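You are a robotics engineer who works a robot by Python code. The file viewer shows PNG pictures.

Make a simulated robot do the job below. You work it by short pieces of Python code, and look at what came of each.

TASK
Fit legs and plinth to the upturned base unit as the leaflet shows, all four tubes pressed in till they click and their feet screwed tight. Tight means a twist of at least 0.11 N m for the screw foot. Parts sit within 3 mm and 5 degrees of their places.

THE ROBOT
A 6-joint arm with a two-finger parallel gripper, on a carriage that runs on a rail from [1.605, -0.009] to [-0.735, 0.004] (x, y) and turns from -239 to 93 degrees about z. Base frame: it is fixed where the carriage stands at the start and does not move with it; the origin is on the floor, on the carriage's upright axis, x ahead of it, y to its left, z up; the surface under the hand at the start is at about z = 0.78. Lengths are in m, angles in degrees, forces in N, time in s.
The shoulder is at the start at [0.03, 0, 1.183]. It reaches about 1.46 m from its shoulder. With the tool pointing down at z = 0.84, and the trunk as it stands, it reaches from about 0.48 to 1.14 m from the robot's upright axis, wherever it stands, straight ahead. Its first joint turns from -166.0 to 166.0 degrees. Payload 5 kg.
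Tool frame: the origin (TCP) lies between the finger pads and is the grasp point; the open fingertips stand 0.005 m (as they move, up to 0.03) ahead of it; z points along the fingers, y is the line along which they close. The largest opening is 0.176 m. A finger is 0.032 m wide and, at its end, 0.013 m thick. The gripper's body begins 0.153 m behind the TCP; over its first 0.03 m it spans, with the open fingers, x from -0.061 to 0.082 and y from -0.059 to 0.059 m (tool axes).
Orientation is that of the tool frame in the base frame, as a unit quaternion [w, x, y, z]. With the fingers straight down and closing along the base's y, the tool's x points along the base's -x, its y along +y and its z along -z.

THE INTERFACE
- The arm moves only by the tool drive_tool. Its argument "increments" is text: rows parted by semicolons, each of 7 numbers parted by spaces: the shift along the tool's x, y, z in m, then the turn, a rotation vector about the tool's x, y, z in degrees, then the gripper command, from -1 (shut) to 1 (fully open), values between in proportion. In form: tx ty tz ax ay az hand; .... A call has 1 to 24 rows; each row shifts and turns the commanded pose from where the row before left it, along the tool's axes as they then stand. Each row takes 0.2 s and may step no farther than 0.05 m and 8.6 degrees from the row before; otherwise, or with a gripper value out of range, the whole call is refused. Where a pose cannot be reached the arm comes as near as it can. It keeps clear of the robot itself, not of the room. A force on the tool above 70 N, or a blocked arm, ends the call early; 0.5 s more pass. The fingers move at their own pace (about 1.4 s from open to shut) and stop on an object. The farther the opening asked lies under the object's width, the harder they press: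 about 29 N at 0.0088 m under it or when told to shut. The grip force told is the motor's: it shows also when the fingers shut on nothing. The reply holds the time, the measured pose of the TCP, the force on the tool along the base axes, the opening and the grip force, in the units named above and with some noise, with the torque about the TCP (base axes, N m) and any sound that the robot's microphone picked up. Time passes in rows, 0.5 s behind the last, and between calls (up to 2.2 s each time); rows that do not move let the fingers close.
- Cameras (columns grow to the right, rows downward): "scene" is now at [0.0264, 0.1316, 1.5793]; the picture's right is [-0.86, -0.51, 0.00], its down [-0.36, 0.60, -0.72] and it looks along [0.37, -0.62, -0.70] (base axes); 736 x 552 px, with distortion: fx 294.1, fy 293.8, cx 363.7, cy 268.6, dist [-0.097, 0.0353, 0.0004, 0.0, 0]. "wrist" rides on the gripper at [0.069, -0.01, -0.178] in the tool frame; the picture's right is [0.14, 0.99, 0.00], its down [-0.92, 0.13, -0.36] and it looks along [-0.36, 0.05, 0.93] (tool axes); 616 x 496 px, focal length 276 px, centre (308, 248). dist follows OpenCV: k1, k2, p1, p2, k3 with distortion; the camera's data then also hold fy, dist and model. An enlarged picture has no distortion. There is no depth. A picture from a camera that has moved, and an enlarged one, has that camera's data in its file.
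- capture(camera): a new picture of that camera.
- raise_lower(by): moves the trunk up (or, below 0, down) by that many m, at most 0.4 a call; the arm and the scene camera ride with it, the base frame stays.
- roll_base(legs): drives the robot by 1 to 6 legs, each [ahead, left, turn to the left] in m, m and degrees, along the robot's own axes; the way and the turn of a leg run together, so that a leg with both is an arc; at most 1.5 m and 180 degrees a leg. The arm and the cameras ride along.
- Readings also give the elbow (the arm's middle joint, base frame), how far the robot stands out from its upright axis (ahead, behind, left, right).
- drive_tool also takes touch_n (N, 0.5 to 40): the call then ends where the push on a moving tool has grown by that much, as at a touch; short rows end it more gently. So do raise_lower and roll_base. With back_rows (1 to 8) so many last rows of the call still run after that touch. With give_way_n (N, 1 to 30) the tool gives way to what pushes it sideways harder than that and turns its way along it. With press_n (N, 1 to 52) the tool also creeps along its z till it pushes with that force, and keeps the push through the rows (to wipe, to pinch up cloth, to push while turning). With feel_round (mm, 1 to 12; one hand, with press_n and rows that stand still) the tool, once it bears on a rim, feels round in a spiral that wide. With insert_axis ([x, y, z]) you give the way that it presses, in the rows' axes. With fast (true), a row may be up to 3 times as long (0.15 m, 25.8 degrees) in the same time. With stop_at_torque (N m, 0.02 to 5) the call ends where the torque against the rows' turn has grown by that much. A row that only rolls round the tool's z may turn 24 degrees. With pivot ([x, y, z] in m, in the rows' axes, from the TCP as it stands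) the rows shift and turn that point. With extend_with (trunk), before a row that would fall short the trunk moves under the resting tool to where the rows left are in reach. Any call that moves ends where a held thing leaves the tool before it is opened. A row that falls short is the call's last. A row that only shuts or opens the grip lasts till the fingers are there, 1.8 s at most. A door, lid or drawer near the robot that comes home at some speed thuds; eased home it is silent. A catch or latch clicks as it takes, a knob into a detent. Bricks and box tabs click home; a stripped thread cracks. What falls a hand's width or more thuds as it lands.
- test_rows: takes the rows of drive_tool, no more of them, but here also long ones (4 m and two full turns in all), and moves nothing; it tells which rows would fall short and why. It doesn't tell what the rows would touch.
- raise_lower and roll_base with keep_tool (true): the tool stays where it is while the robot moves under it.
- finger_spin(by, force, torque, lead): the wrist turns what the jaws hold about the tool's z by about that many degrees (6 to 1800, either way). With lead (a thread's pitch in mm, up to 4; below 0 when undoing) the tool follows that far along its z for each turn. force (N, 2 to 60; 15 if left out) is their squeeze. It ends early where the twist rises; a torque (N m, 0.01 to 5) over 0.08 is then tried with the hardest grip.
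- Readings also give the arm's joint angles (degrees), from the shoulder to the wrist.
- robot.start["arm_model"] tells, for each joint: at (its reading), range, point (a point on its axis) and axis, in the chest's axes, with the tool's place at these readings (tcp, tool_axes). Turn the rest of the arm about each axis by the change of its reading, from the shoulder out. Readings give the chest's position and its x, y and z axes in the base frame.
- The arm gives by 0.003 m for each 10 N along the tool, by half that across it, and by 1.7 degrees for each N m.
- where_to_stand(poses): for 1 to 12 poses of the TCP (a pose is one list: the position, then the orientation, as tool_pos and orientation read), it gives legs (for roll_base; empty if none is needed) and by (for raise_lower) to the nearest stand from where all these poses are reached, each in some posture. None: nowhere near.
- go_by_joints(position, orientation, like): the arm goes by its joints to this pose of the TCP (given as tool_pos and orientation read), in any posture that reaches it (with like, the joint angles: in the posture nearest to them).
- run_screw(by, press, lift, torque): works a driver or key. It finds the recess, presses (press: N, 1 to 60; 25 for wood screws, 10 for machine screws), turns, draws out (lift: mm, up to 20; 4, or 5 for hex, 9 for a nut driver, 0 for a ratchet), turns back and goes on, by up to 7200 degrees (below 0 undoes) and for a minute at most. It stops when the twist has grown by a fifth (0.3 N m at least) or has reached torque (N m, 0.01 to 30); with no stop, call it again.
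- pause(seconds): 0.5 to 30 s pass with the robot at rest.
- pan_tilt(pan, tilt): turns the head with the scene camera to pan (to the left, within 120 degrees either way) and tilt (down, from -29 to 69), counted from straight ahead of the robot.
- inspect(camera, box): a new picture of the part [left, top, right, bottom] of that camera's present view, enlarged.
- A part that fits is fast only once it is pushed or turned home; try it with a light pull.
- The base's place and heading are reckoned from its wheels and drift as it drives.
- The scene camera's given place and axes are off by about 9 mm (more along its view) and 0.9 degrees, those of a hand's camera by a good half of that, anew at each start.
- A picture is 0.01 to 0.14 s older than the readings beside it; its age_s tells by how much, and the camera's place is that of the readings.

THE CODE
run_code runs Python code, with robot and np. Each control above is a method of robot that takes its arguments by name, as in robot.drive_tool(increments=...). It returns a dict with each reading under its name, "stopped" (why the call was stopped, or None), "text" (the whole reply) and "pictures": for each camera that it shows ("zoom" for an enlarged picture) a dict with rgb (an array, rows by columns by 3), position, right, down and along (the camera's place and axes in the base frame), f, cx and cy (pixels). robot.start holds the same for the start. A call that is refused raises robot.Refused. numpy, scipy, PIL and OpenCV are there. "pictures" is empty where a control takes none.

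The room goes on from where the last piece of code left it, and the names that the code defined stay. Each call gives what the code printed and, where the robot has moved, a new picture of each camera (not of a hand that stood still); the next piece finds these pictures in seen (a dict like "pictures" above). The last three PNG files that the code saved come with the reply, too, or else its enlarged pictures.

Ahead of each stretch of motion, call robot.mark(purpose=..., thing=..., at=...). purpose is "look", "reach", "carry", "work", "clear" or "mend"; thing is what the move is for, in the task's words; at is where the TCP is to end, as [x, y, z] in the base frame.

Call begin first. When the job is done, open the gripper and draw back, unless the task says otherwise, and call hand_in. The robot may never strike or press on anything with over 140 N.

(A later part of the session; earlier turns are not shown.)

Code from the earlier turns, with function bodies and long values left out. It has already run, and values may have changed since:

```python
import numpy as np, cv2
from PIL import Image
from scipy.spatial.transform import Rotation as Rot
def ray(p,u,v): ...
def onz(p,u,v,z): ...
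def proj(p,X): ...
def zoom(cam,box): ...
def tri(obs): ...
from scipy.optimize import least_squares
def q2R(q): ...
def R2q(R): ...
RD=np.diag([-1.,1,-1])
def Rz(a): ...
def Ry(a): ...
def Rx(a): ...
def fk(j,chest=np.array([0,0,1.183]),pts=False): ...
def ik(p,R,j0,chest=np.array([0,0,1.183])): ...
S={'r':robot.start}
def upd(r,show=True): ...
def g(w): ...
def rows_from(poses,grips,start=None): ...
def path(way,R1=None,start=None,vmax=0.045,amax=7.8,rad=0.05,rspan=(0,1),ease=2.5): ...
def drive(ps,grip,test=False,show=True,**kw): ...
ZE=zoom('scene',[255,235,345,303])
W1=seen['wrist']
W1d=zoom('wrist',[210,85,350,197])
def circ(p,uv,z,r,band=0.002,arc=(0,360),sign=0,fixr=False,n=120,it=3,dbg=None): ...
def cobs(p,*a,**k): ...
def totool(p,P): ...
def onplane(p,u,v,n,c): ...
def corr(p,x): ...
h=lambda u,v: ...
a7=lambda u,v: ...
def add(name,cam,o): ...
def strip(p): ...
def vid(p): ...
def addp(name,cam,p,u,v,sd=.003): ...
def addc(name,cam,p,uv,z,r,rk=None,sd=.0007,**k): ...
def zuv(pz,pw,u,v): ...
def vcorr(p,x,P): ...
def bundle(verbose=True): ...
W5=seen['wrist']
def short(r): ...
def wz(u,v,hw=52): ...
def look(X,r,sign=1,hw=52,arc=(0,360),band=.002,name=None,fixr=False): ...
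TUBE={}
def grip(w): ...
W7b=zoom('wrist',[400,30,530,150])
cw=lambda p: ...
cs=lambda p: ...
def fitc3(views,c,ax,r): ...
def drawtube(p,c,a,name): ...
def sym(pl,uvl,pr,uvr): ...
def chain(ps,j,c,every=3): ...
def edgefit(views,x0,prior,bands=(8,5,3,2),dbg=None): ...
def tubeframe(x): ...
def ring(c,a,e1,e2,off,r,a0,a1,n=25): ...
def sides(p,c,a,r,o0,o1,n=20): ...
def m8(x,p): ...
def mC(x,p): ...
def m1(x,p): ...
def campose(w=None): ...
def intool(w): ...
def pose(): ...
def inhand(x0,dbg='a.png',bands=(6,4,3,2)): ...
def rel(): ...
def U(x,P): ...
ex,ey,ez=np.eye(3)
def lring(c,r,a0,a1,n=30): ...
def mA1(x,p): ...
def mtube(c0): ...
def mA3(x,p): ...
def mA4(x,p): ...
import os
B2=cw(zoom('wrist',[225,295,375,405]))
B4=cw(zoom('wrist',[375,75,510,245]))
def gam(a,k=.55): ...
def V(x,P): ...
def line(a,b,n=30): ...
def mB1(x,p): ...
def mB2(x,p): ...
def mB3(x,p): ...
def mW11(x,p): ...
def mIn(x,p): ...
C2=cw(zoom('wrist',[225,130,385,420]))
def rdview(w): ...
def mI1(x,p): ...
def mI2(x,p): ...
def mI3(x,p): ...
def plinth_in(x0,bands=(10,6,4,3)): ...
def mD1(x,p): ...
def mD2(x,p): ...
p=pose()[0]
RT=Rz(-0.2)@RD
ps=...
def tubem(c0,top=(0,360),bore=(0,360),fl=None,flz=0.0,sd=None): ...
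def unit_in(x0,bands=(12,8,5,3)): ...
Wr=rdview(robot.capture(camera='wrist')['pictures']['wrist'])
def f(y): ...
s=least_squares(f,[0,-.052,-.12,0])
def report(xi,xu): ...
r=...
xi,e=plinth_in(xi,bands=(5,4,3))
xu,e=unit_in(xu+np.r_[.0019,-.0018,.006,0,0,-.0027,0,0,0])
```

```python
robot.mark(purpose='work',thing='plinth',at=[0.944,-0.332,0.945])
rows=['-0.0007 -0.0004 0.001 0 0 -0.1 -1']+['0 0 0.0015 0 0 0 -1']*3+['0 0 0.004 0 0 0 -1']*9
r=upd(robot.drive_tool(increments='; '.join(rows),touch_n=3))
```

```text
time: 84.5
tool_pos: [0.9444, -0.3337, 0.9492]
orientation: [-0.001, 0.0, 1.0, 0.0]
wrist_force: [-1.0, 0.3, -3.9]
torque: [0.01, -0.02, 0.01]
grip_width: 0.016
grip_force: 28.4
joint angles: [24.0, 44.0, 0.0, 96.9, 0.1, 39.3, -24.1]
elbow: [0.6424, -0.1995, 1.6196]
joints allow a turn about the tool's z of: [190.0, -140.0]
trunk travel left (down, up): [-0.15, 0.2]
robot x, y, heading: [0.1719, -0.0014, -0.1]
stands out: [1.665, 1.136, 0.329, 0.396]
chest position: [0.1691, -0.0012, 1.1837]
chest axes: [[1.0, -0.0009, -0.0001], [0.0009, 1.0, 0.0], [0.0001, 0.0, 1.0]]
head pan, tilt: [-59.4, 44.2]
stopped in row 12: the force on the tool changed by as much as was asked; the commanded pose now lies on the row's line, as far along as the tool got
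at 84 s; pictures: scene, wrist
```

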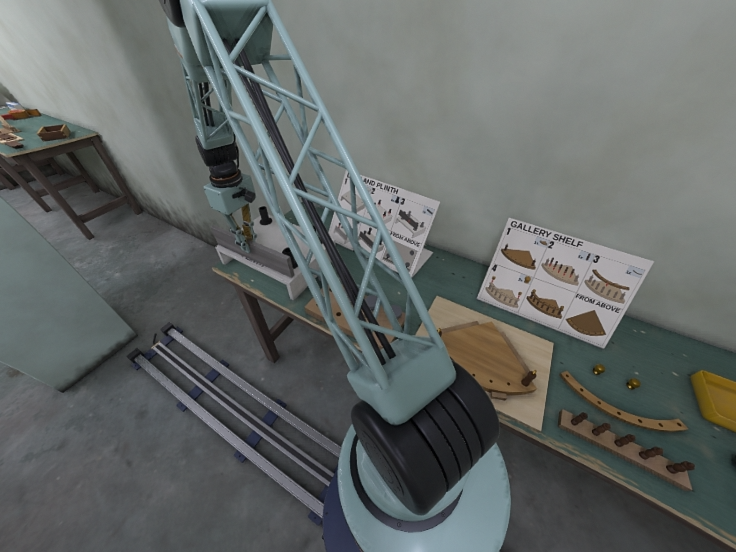

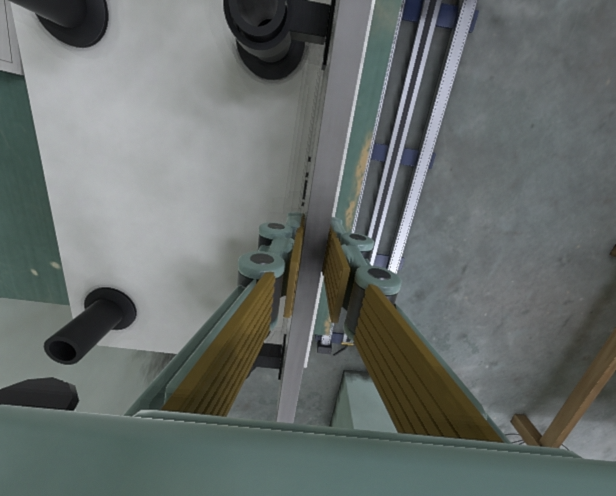

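```python
E1=zoom('wrist',[205,0,345,113]);E2=zoom('wrist',[225,320,345,416]);E3=zoom('scene',[205,205,315,290])
Image.fromarray(gam(np.hstack([E1['rgb'],E2['rgb']]))).save('g.png');Image.fromarray(gam(E3['rgb'],.7)).save('h.png')
def unit_in2(x0,bands=(12,8,5,3)):
    v=[rdview(zoom('wrist',b)) for b in([215,0,330,95],[5,0,125,80],[35,280,145,370])]
    ms=[tubem([-.135,0,0],top=(-70,70),bore=(-70,70),fl=(-40,90)),tubem([-.135,-.15,0],top=None,bore=None,fl=(-20,130)),tubem([.135,-.15,0],fl=(90,200))]
    x,e=edgefit(list(zip(v,ms)),x0,np.array([.003,.003,.003,.005,.005,.02,.0005,.0001,.0001]),bands=bands,dbg=['a.png','b.png','c.png'])
    Image.fromarray(gam(np.hstack([np.array(Image.open(n)) for n in('a.png','b.png','c.png')]))).save('f.png')
    for n in 'abc': os.remove(n+'.png')
    return x,e
xi,e=plinth_in(xi,bands=(12,8,5,3));print(xi,np.degrees(xi[3:6]),e);os.remove('e.png')
xu,e=unit_in2(xu+np.r_[-.0007,.0006,.0335,0,0,-.002,0,0,0]);print(xu,np.degrees(xu[3:6]),e);report(xi,xu)
```

```text
[ 0.001   0.0005  0.0071 -0.0045  0.0231 -0.0022  0.0526  0.0326  0.0183
  0.0167  0.0204  0.0075  0.19  ] [-0.2598  1.3261 -0.1253] 0.1572358256886882
[-0.0002 -0.053  -0.0839 -0.0142 -0.0001 -0.0042  0.0699  0.0159  0.0114] [-0.8133 -0.0073 -0.2405] 0.7648374703394547
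ring bottom rel. tube top (mm) [ -0.0837  -0.2373 -26.2939]
ring bottom rel. tube top (mm) [ -0.1575   0.3798 -32.5755]
at 84 s; pictures: g.png, h.png, f.png
```

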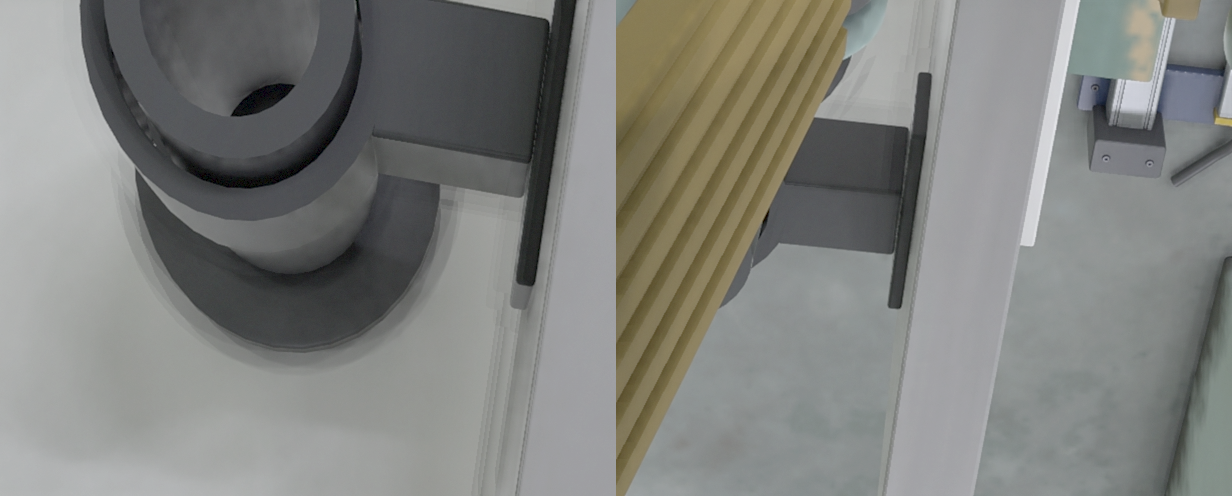

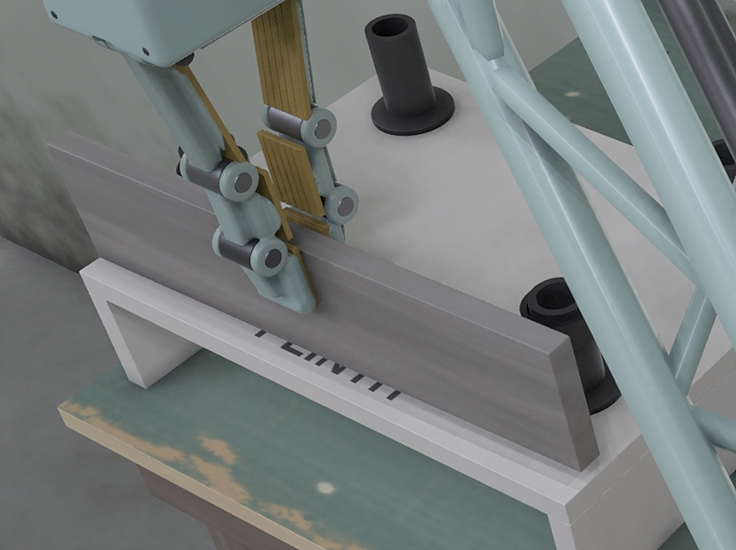

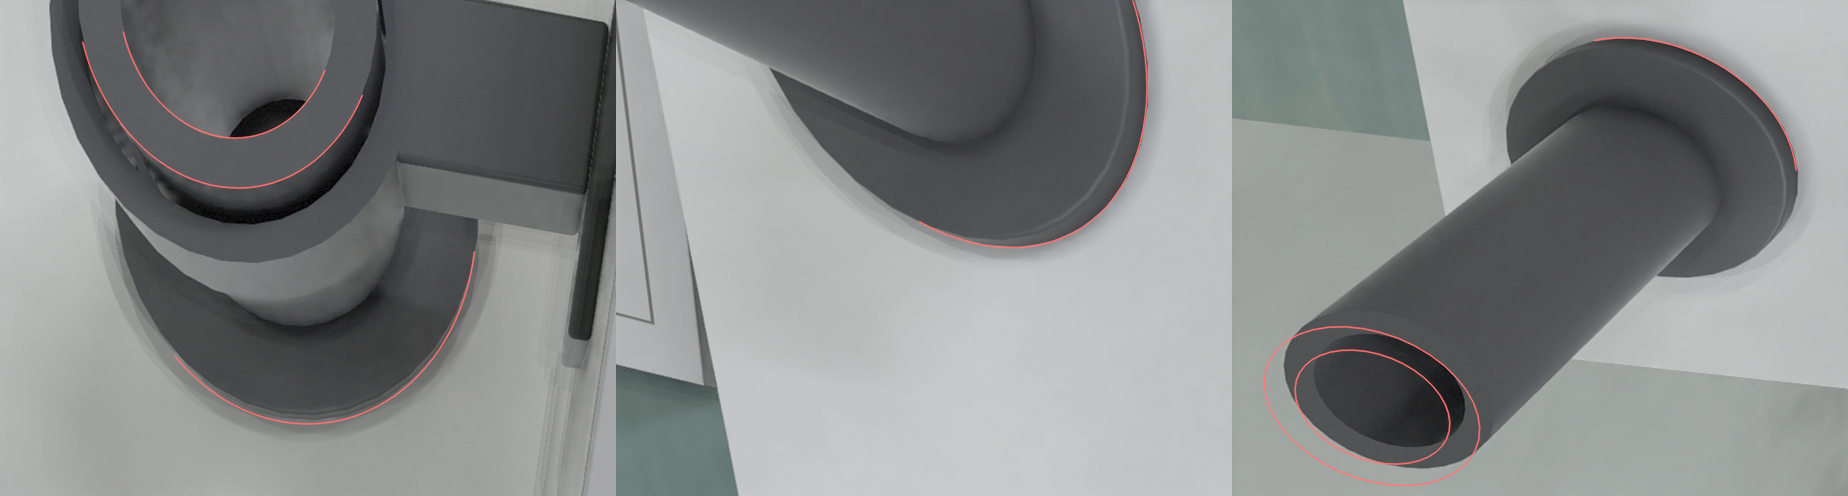

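```python
r=upd(robot.drive_tool(increments='; '.join(['0 0 0.003 0 0 0 -1']*4),touch_n=16))
xi,e=plinth_in(xi*np.r_[1,1,1,1,0,np.ones(8)]-np.r_[.001,np.zeros(12)],bands=(12,8,5,3));print(xi,np.degrees(xi[3:6]),e);os.remove('e.png')
x0=np.r_[0,-.0525,-.0775,-.003,-.003,0,.066,.0159,.0114]
xu,e=unit_in2(x0,bands=(20,12,8,5,3));print(xu,np.degrees(xu[3:6]),e);report(xi,xu)
E3=zoom('scene',[205,215,315,300]);Image.fromarray(gam(E3['rgb'],.7)).save('h.png')
```

```text
time: 86.2
tool_pos: [0.9434, -0.3345, 0.9441]
orientation: [0.0, 0.0, 1.0, 0.0]
wrist_force: [-0.5, 0.4, -2.4]
torque: [0.03, -0.19, 0.0]
grip_width: 0.016
grip_force: 28.9
joint angles: [24.1, 44.3, 0.0, 97.2, 0.2, 38.5, -24.2]
elbow: [0.6436, -0.1983, 1.6169]
joints allow a turn about the tool's z of: [190.0, -140.0]
trunk travel left (down, up): [-0.15, 0.2]
robot x, y, heading: [0.1718, -0.0014, -0.2]
stands out: [1.665, 1.136, 0.329, 0.397]
chest position: [0.1691, -0.0013, 1.1836]
chest axes: [[1.0, -0.001, -0.0001], [0.001, 1.0, 0.0], [0.0001, 0.0, 1.0]]
head pan, tilt: [-59.4, 44.2]
stopped in row 4: the force on the tool changed by as much as was asked; the commanded pose now lies on the row's line, as far along as the tool got
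[ 0.      0.0004  0.0068 -0.0036 -0.0007 -0.0002  0.0526  0.0325  0.0183
  0.0167  0.0204  0.0075  0.19  ] [-0.2062 -0.0409 -0.0125] 0.15915558623936776
[-0.0006 -0.0519 -0.0768 -0.0052  0.0012 -0.0015  0.0661  0.0159  0.0114] [-0.2993  0.0674 -0.0846] 0.31938530137336196
ring bottom rel. tube top (mm) [  0.6273  -0.7573 -33.2801]
ring bottom rel. tube top (mm) [  0.6266  -0.4193 -32.769 ]
at 86 s; pictures: scene, wrist, f.png, h.png
```

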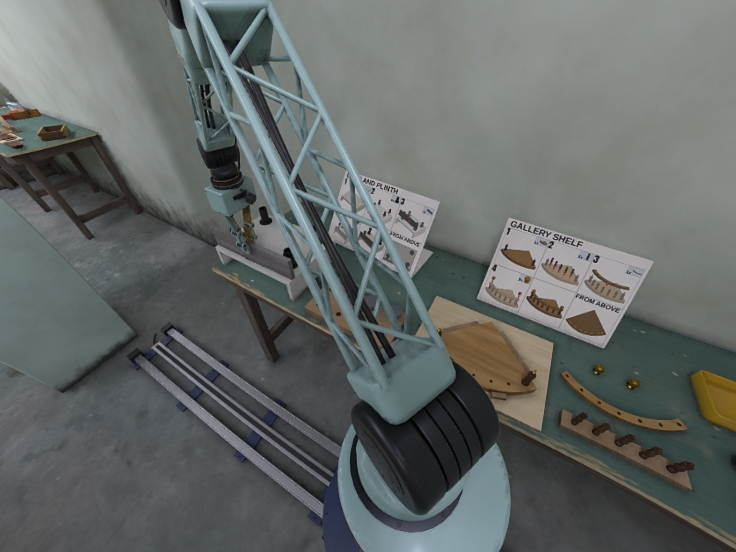

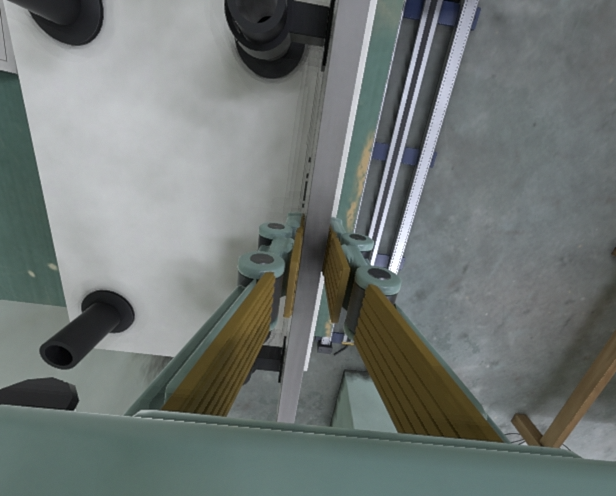

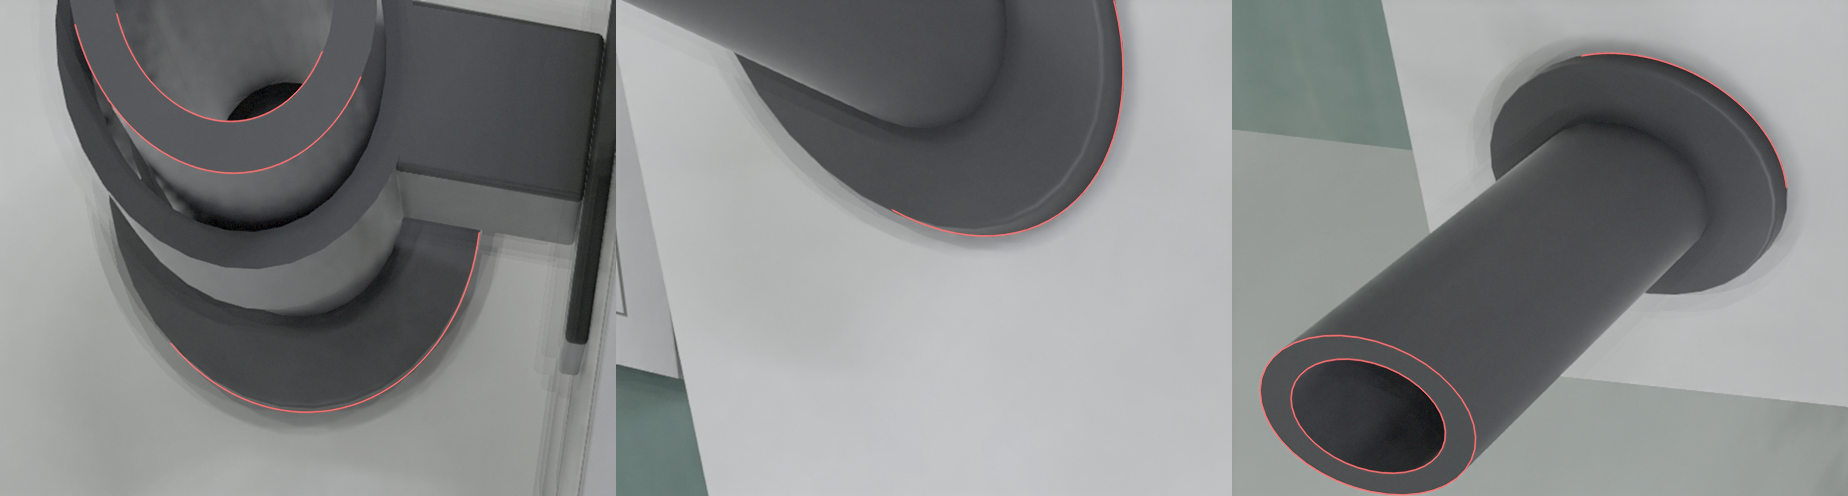

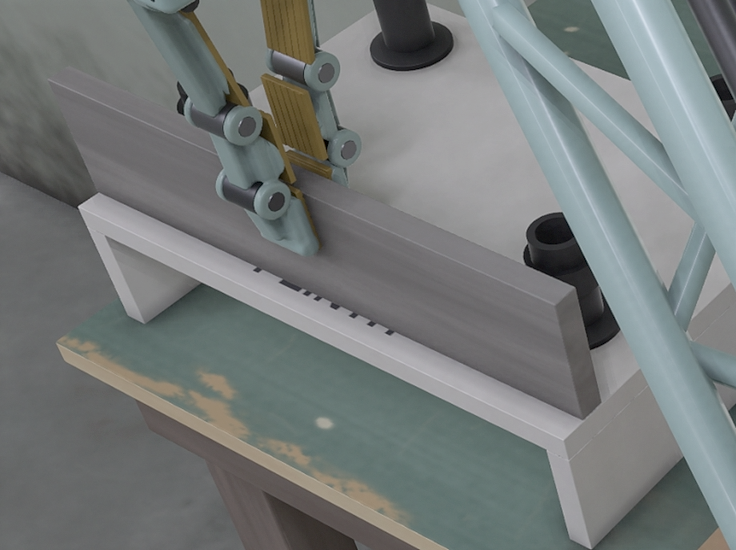

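```python
print('foot4',tri([(cw(W1d),158,184),(B4,320,117)]),'foot3',tri([(cw(W1),241,205),(B4,233,377)]))
print('loose',tri([(B2,479,292),(cw(W7b),236,334),(cw(W5),276,82),(cs(ZE),280,190)]))
robot.mark(purpose='clear',thing='plinth',at=[0.943,-0.335,1.01])
r=grip(0.04)
robot.mark(purpose='reach',thing='first foot (the loose one)',at=[0.70,-0.431,0.85])
p=pose()[0]
ps=path([[p[0],p[1],1.015],[0.70,-0.431,1.015],[0.70,-0.431,0.905]],RD,rad=0.04,vmax=0.04)
r=drive(ps,[g(.04)]*3+[g(.072)]*(len(ps)-3));S['R']=RD
```

```text
foot4 (array([ 0.4071, -0.4034,  0.8407]), [np.float64(0.1), np.float64(0.1)]) foot3 (array([ 0.4871, -0.4039,  0.8405]), [np.float64(0.3), np.float64(0.3)])
loose (array([ 0.6987, -0.4301,  0.8329]), [np.float64(1.1), np.float64(1.0), np.float64(0.9), np.float64(1.2)])
time: 90.1
tool_pos: [0.6993, -0.4301, 0.905]
orientation: [-0.004, -0.001, 1.0, 0.003]
wrist_force: [-0.3, -0.1, 0.5]
torque: [0.03, 0.02, 0.02]
grip_width: 0.0715
grip_force: 0.1
joint angles: [40.6, 39.2, 0.0, 119.0, -0.5, 22.3, -40.2]
elbow: [0.5372, -0.2909, 1.6585]
joints allow a turn about the tool's z of: [210.0, -130.0]
trunk travel left (down, up): [-0.15, 0.2]
robot x, y, heading: [0.1718, -0.0014, -0.2]
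stands out: [1.665, 1.136, 0.329, 0.5]
chest position: [0.1689, -0.0012, 1.1837]
chest axes: [[1.0, -0.0009, 0.0001], [0.0009, 1.0, -0.0001], [-0.0001, 0.0001, 1.0]]
head pan, tilt: [-59.4, 44.2]
at 90 s; pictures: scene, wrist
```

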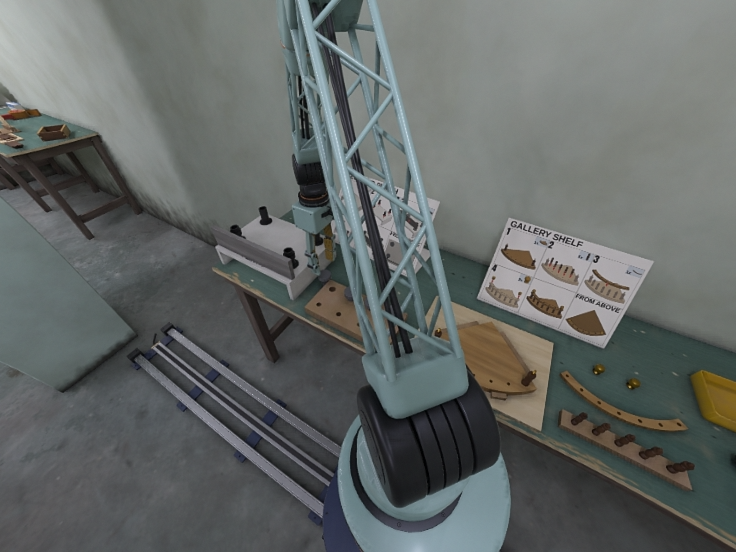

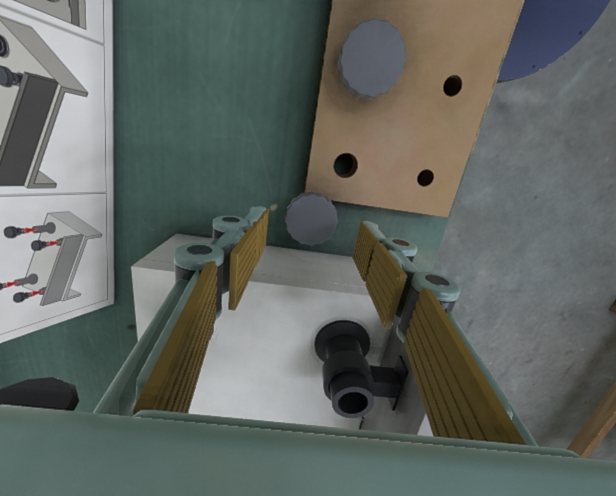

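```python
F1=cw(zoom('wrist',[262,178,362,259]));F2=cw(zoom('wrist',[320,12,425,100]));print(campose()[0])
G=np.array(Image.fromarray(C2['rgb']).resize((1,1)))
Image.fromarray(gam(np.hstack([F1['rgb'],F2['rgb']]))).save('a.png')
im=B2['rgb'][130:370,380:580];Image.fromarray(gam(cv2.resize(im,None,fx=4,fy=4,interpolation=cv2.INTER_CUBIC),.45)).save('b.png')
im=ZE['rgb'][140:400,210:540];Image.fromarray(gam(cv2.resize(im,None,fx=3.5,fy=3.5,interpolation=cv2.INTER_CUBIC),.5)).save('c.png')
```

```text
[ 0.6998 -0.4318  0.9047]
at 90 s; pictures: a.png, b.png, c.png
```

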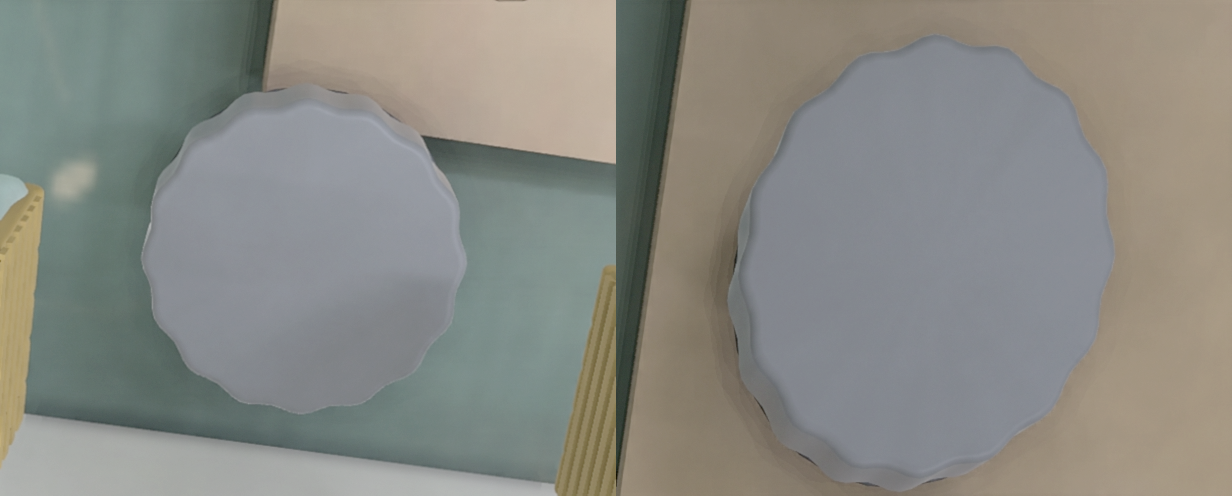

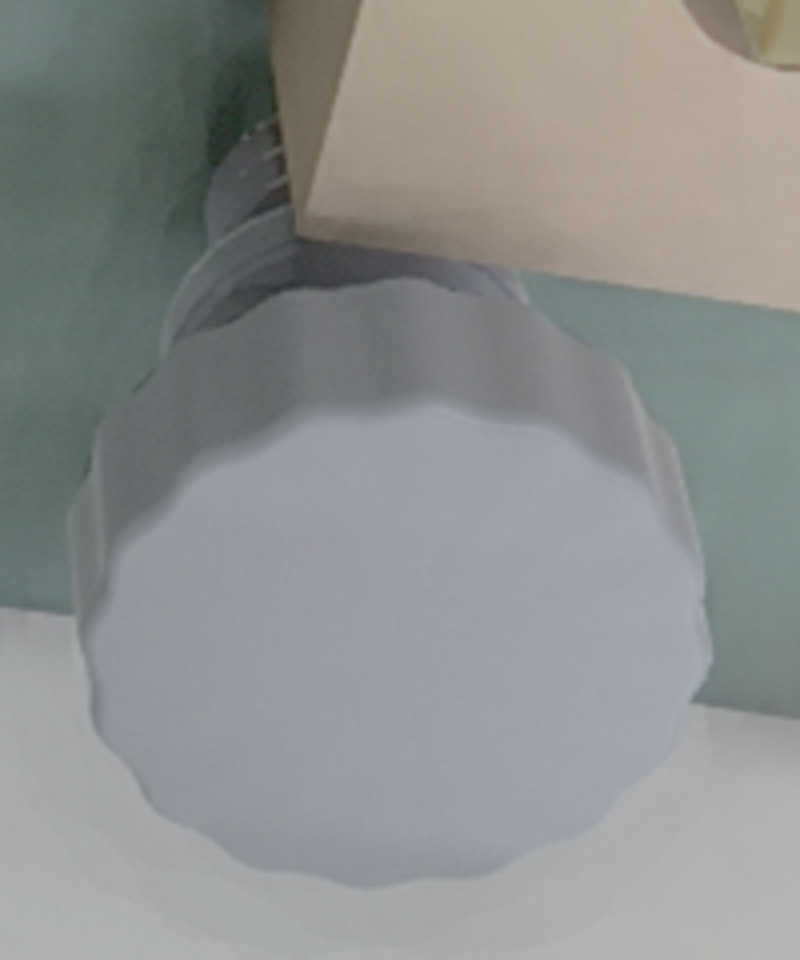

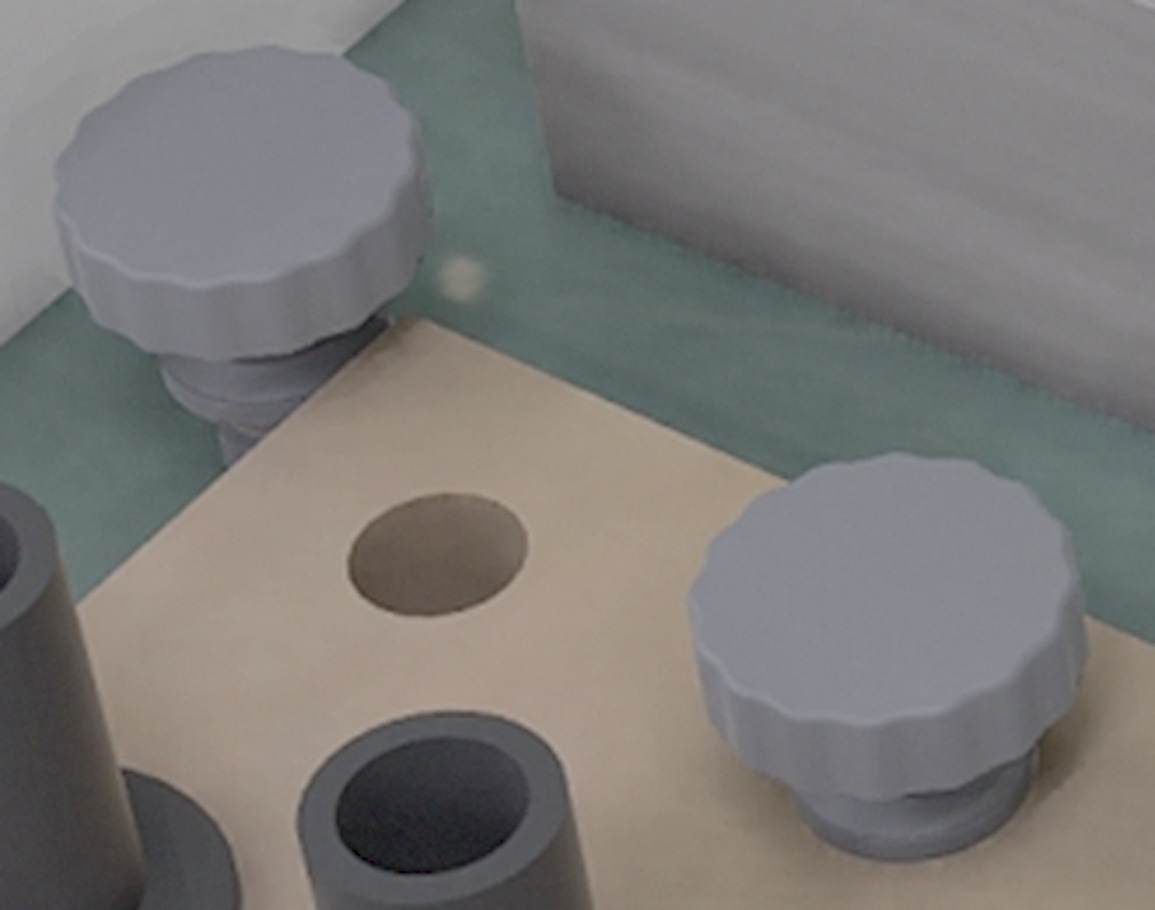

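```python
def lobes(x,z,a0,a1,n=60,dr=0):
    t=np.radians(np.linspace(a0,a1,n));rr=x[6]+dr+x[7]*np.cos(16*(t-x[5]))
    R=Rot.from_rotvec([x[3],x[4],0]).as_matrix()
    return (R@np.stack([rr*np.cos(t),rr*np.sin(t),np.full(n,z)],1).T).T+x[:3]
def mhead(far=75,near=60,sh=None):
    def m(x,p):
        d=np.array(p['position'])-x[:3];az=np.degrees(np.arctan2(d[1],d[0]));az=round(az/5)*5 if 'az' not in p else p['az'];p['az']=az
        C=[lobes(x,-.0005,az+180-far,az+180+far)]
        if near: C.append(lobes(x,-x[8],az-near,az+near))
        if sh is not None: C=[c+x[9+3*sh:12+3*sh] for c in C]
        return C
    return m
def headfit(views,x0,dbg=None,prior=None,bands=(12,8,5,3)):
    best=None
    for ph in np.radians([0,7.5,15]):
        y=np.array(x0,float);y[5]=ph
        pr=np.r_[.003,.003,.003,.05,.05,1,.001,.0003,.002,[.0008]*(len(y)-9)] if prior is None else prior
        o=edgefit(views,y,pr,bands=bands)
        if best is None or o[1]<best[1]: best=o
    return edgefit(views,best[0],pr,bands=(3,),dbg=dbg)
vs=[(dict(F1),mhead(sh=0)),(dict(B2),mhead(sh=1)),(dict(cw(W7b)),mhead(sh=2)),(dict(cs(ZE)),mhead(sh=3,near=50))]
xf,e=headfit(vs,np.r_[.699,-.431,.8325,0,0,0,.0245,.0005,.015,np.zeros(12)],dbg=['a.png','b.png','c.png','d.png']);print(xf,np.degrees(xf[3:6]),e)
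Image.fromarray(gam(np.vstack([np.hstack([np.array(Image.open(n)) for n in('a.png','b.png')]),np.hstack([np.array(Image.open(n))[:496,:616] for n in('c.png','d.png')])]))).save('e.png')
for n in 'abcd': os.remove(n+'.png')
for uv in[(262,128),(270,153),(275,180)]: print(onplane(B2,380+uv[0]/4,130+uv[1]/4,[1,0,0],.687))
vs=[(dict(F2),mhead(sh=0,near=40)),(dict(cs(ZE)),mhead(sh=1,near=50))]
xg,e=headfit(vs,np.r_[.5675,-.4045,.8405,0,0,0,.0245,.0005,.015,np.zeros(6)]);print(xg,np.degrees(xg[3:6]),e)
```

```text
[ 0.6999 -0.4303  0.8337 -0.0034 -0.0034  0.1221  0.0244  0.0005  0.0136
  0.0002 -0.0013  0.0008  0.0002 -0.0002 -0.0005 -0.0005  0.0001  0.0005
 -0.      0.0004 -0.0004] [-0.1953 -0.1959  6.9986] 0.1590978946786247
[ 0.687  -0.4399  0.7884]
[ 0.687  -0.4395  0.7916]
[ 0.687  -0.4393  0.7951]
[ 0.5685 -0.4043  0.8407 -0.0023 -0.0049  0.1884  0.0244  0.0004  0.0136
 -0.     -0.0004  0.0003  0.0001  0.0004 -0.0003] [-0.129  -0.2813 10.7972] 0.18303455305256672
at 90 s; pictures: e.png
```

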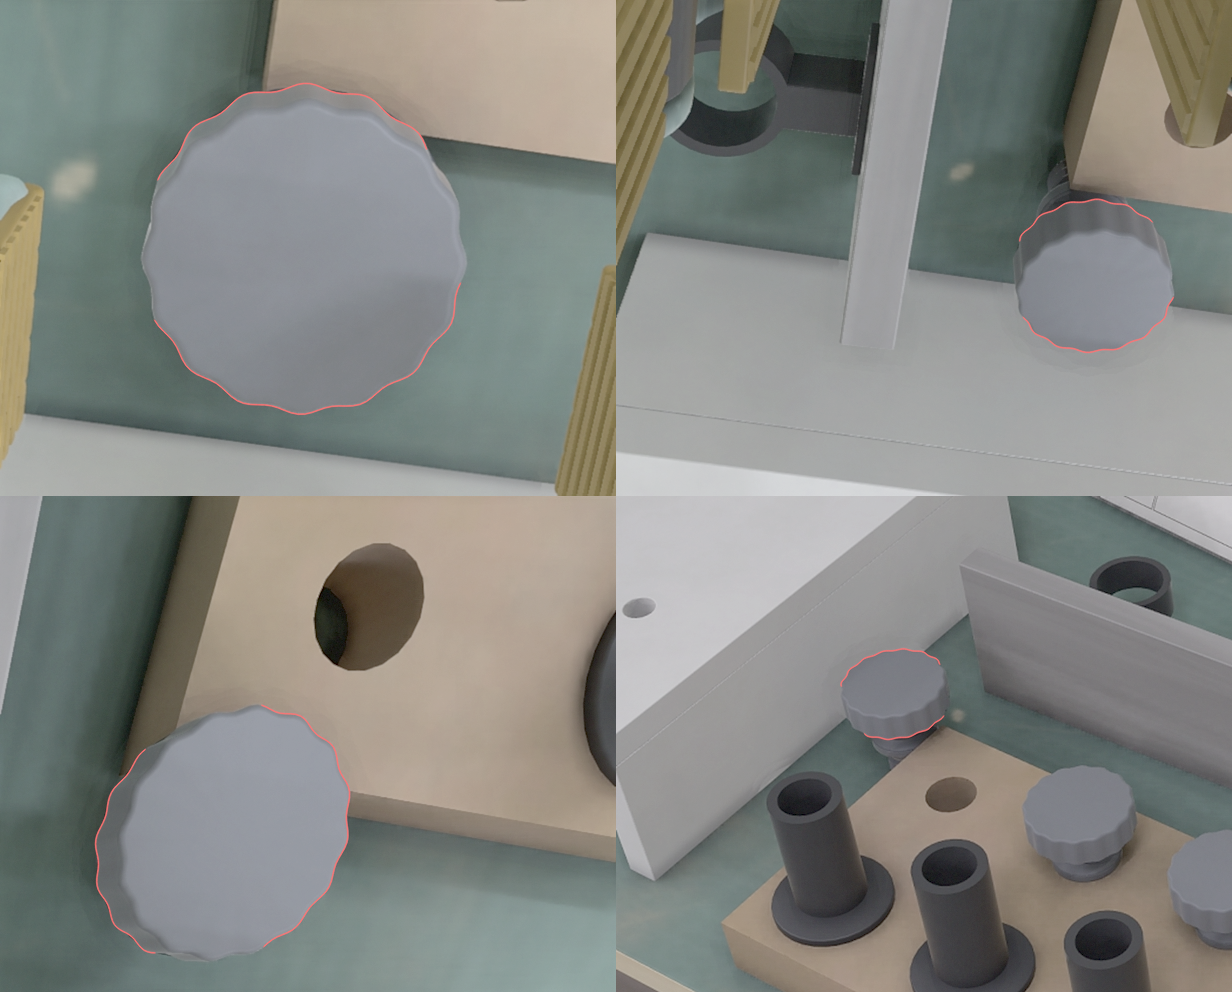

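```python
def pose():
    p,R=campose();R2=q2R(S['r']['orientation']);R=Rot.from_matrix([R,R2]).mean().as_matrix()
    d=Rot.from_matrix(R@S['R'].T)
    if np.degrees(d.magnitude())<1.0: R=Rot.from_rotvec(d.as_rotvec()*0.5).as_matrix()@S['R']
    return p,R
def head_in(z0,x0=(0,0),far=50,near=50,dbg=['a.png'],zs=.002):
    """head's top centre relative to the TCP (tool taken as standing at RD)"""
    w=rdview(robot.capture(camera='wrist')['pictures']['wrist']);uv=proj(w,[*x0,z0])[0]
    T=rdview(wz(*uv,56))
    return headfit([(T,mhead(far=far,near=near))],np.r_[x0[0],x0[1],z0,0,0,0,.0244,.00045,.0136],dbg=dbg,prior=np.r_[.003,.003,zs,.01,.01,1,.00003,.00005,.0001],bands=(16,10,5,3))
r=drive(path([[0.7001,-0.4316,0.852]],RD,vmax=0.022),g(.066),show=False);short(r)
xk,e=head_in(-.018,far=80,near=60);print(xk,e)
```

```text
{'time': 91.4, 'tool_pos': [0.6999, -0.4319, 0.8525], 'orientation': [0.0, -0.001, 1.0, 0.0], 'wrist_force': [0.1, -0.5, -0.8], 'torque': [0.04, 0.04, 0.02], 'grip_width': 0.0656, 'grip_force': 0.0}
[-0.      0.0009 -0.0187  0.0052  0.0008  1.6905  0.0244  0.0005  0.0136] 0.29074236835307843
at 91 s; pictures: scene, wrist, a.png
```

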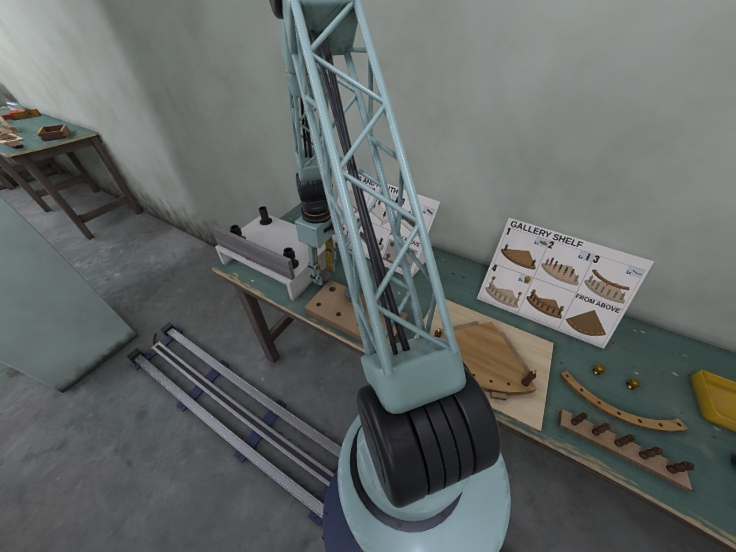

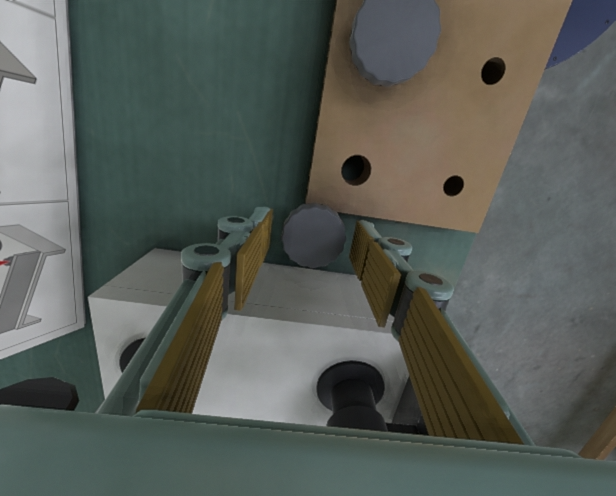

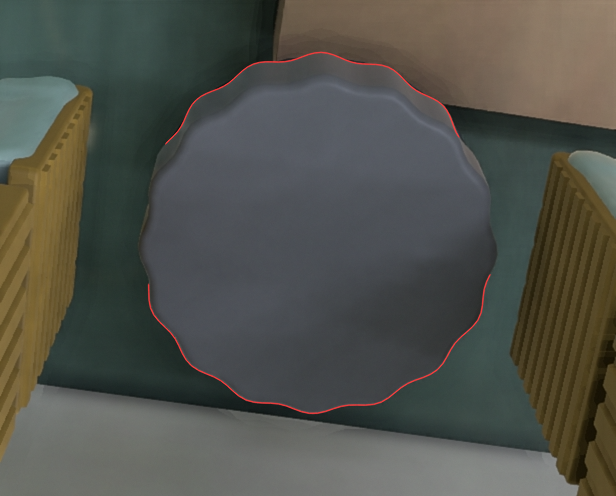

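```python
SH='; '.join(['0 0 0 0 0 0 -1']*4)
r=upd(robot.drive_tool(increments='0 0.0005 0 0 0 0 -1; '+SH),False);short(r)
assert 0.046<r['grip_width']<0.052 and r['grip_force']>20
robot.mark(purpose='carry',thing='first foot',at=[1.078,-0.536,0.995])
p=pose()[0]
ps=path([[p[0]+.001,p[1],0.93],[p[0]+.01,p[1],1.04],[1.078,-0.5362,1.04],[1.078,-0.5362,1.017]],RD,rad=0.05,vmax=0.036,ease=4.5);print(len(ps))
r=drive(ps,-1)
```

```text
{'time': 92.9, 'tool_pos': [0.6999, -0.4316, 0.8529], 'orientation': [0.0, -0.001, 1.0, 0.0], 'wrist_force': [-0.3, 0.0, 0.1], 'mean force': [-0.06, 0.05, 0.03], 'torque': [-0.03, 0.0, 0.0], 'grip_width': 0.0496, 'grip_force': 28.5}
20
time: 97.4
tool_pos: [1.0788, -0.535, 1.0166]
orientation: [0.001, -0.001, 1.0, 0.0]
wrist_force: [0.0, -0.1, 0.1]
torque: [-0.02, -0.04, -0.02]
grip_width: 0.0496
grip_force: 28.9
joint angles: [31.3, 58.1, 0.0, 54.2, 0.1, 67.4, -31.6]
elbow: [0.6918, -0.2972, 1.4903]
joints allow a turn about the tool's z of: [200.0, -140.0]
trunk travel left (down, up): [-0.15, 0.2]
robot x, y, heading: [0.1718, -0.0014, -0.2]
stands out: [1.666, 1.136, 0.329, 0.597]
chest position: [0.1689, -0.0011, 1.1837]
chest axes: [[1.0, -0.0009, 0.0001], [0.0009, 1.0, -0.0001], [-0.0001, 0.0001, 1.0]]
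head pan, tilt: [-59.4, 44.2]
at 97 s; pictures: scene, wrist
```

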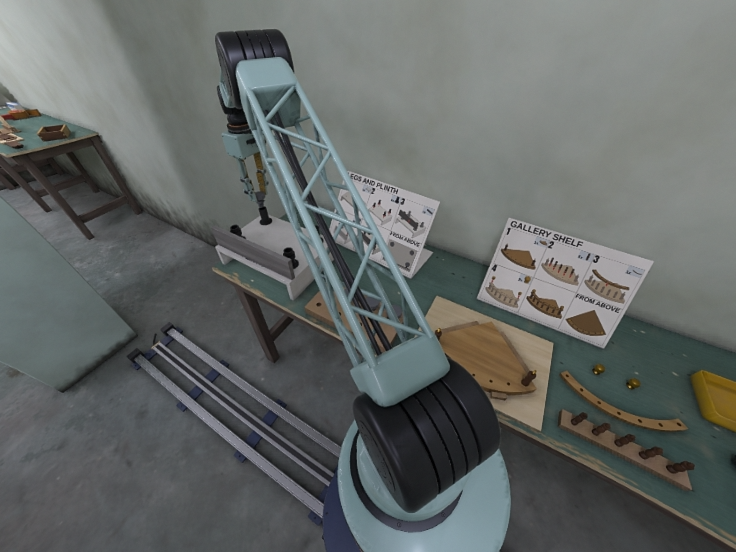

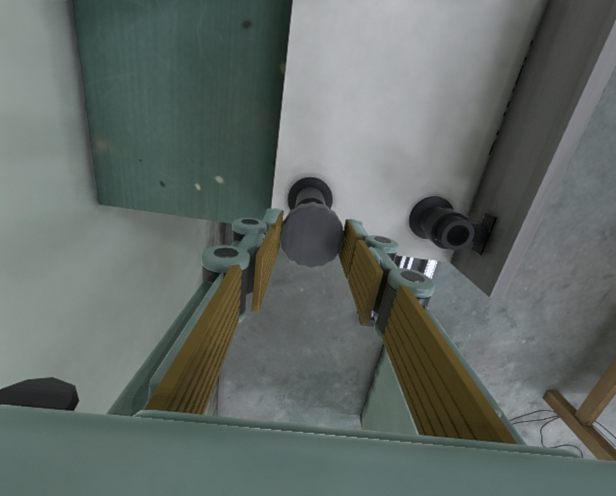

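```python
xk,e=head_in(-.0187,far=60,near=50);print(xk,e)
def tubes_in(spec,x0,bands=(12,8,5,3)):
    w=rdview(robot.capture(camera='wrist')['pictures']['wrist']);vs=[]
    for c0,kw in spec:
        uv=proj(w,V(x0,np.array(c0)+[0,0,.03]))[0];vs.append((rdview(wz(*uv,54)),tubem(c0,**kw)))
    nm=['t%d.png'%i for i in range(len(vs))]
    x,e=edgefit(vs,x0,np.array([.003,.003,.002,.003,.003,.004,.0002,.00005,.00005]),bands=bands,dbg=nm)
    Image.fromarray(gam(np.hstack([np.array(Image.open(n)) for n in nm]))).save('f.png')
    for n in nm: os.remove(n)
    return x,e
pc=campose()[0];print(pc)
xb,e=tubes_in([([0,0,0],dict(top=None,bore=None,fl=(100,260))),([0,.15,0],dict(fl=(180,300)))],np.r_[TUBE['BR'][:2]-pc[:2],.866-pc[2],0,0,-.003,.066,.0159,.0114])
print(xb,e,'top',V(xb,[0,0,.066]))
SZ=zoom('scene',[235,180,290,226]);Image.fromarray(gam(SZ['rgb'],.6)).save('h.png')
```

```text
[ 0.     -0.0002 -0.0194  0.0011  0.     -0.0805  0.0244 -0.0004  0.0136] 0.16032515648034534
[ 1.0786 -0.5362  1.0171]
[-0.0024 -0.0008 -0.1502 -0.0004  0.0035 -0.0072  0.0662  0.0159  0.0114] 0.22638048695065593 top [[-0.0022 -0.0008 -0.0842]]
at 97 s; pictures: a.png, f.png, h.png
```

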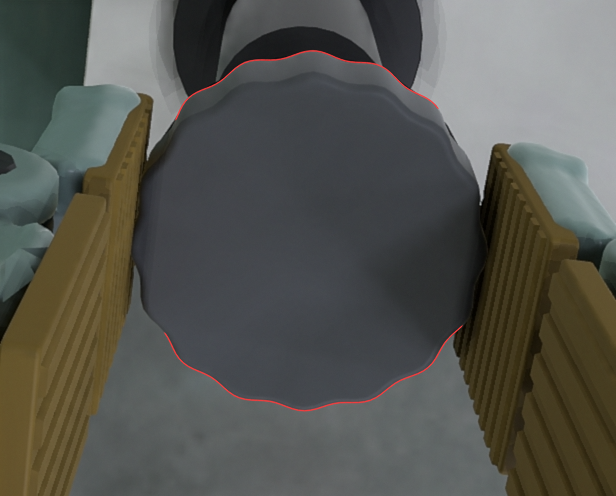

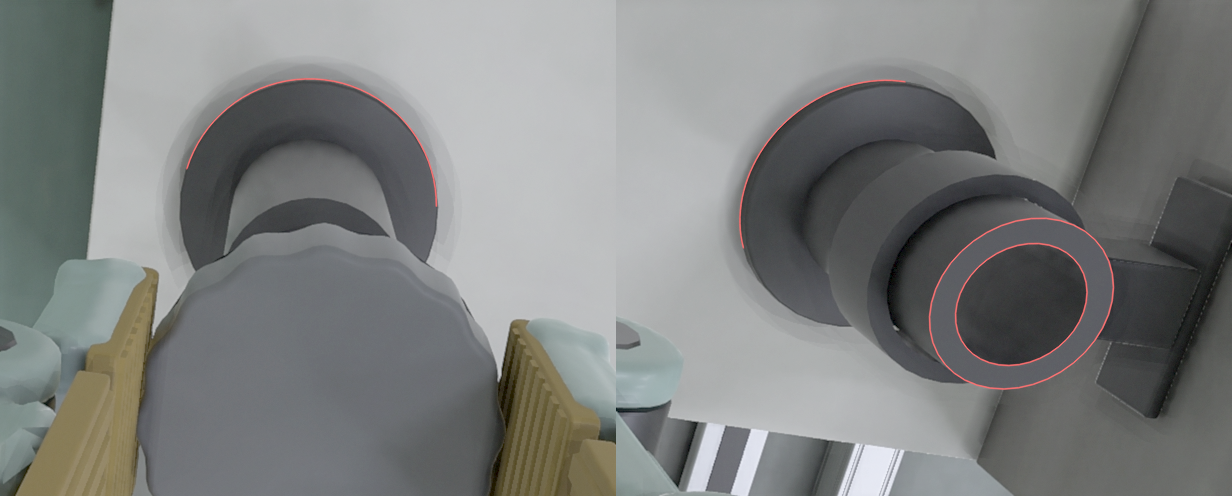

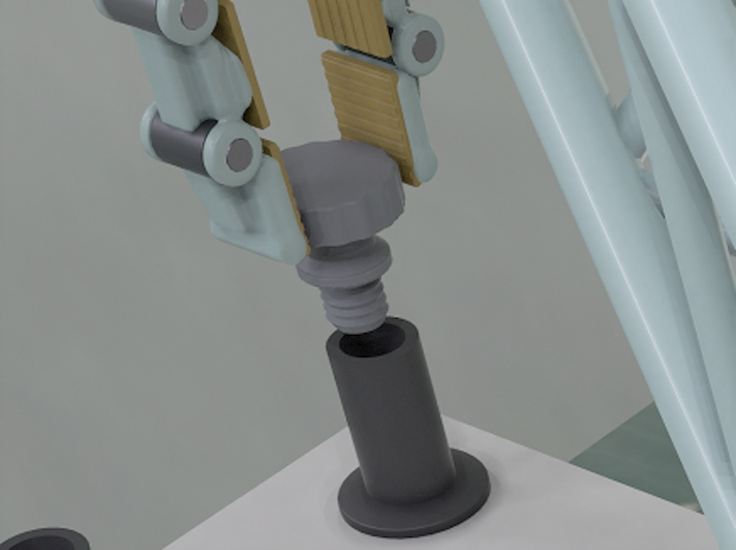

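```python
im=SZ['rgb'][230:350,290:410].astype(float);im=(im-im.min())/(np.percentile(im,97)-im.min())
Image.fromarray(cv2.resize((255*np.clip(im,0,1)).astype(np.uint8),None,fx=6,fy=6,interpolation=cv2.INTER_CUBIC)).save('h.png')
print('px per mm of height',(proj(cs(SZ),[1.078,-.536,.95])-proj(cs(SZ),[1.078,-.536,.951]))*6)
rows=['0.001 -0.0003 0.003 0 0 0 -1','0.0008 -0.0002 0.003 0 0 0 -1']+['0 0 0.003 0 0 0 -1']*9
r=upd(robot.drive_tool(increments='; '.join(rows),touch_n=3))
xk,e=head_in(-.0194,far=60,near=50);print(xk,e)
SZ=zoom('scene',[235,185,290,231]);Image.fromarray(gam(SZ['rgb'],.6)).save('g.png')
```

```text
px per mm of height [[ 4.261  15.0352]]
time: 99.3
tool_pos: [1.0768, -0.536, 1.0]
orientation: [0.001, -0.001, 1.0, -0.001]
wrist_force: [1.2, -1.6, -0.7]
torque: [-0.06, -0.03, -0.01]
grip_width: 0.0496
grip_force: 28.2
joint angles: [31.3, 58.6, 0.0, 55.5, -0.1, 65.7, -31.5]
elbow: [0.694, -0.3021, 1.4824]
joints allow a turn about the tool's z of: [200.0, -140.0]
trunk travel left (down, up): [-0.15, 0.2]
robot x, y, heading: [0.1718, -0.0014, -0.2]
stands out: [1.665, 1.136, 0.329, 0.597]
chest position: [0.1691, -0.0013, 1.1837]
chest axes: [[1.0, -0.0009, 0.0], [0.0009, 1.0, 0.0], [0.0, 0.0, 1.0]]
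head pan, tilt: [-59.4, 44.2]
stopped in row 7: the force on the tool changed by as much as was asked; the commanded pose now lies on the row's line, as far along as the tool got
[ 0.0001 -0.0002 -0.0196 -0.0013  0.0021  0.1179  0.0244  0.0005  0.0136] 0.22401326480621403
at 99 s; pictures: scene, wrist, h.png, a.png, g.png
```

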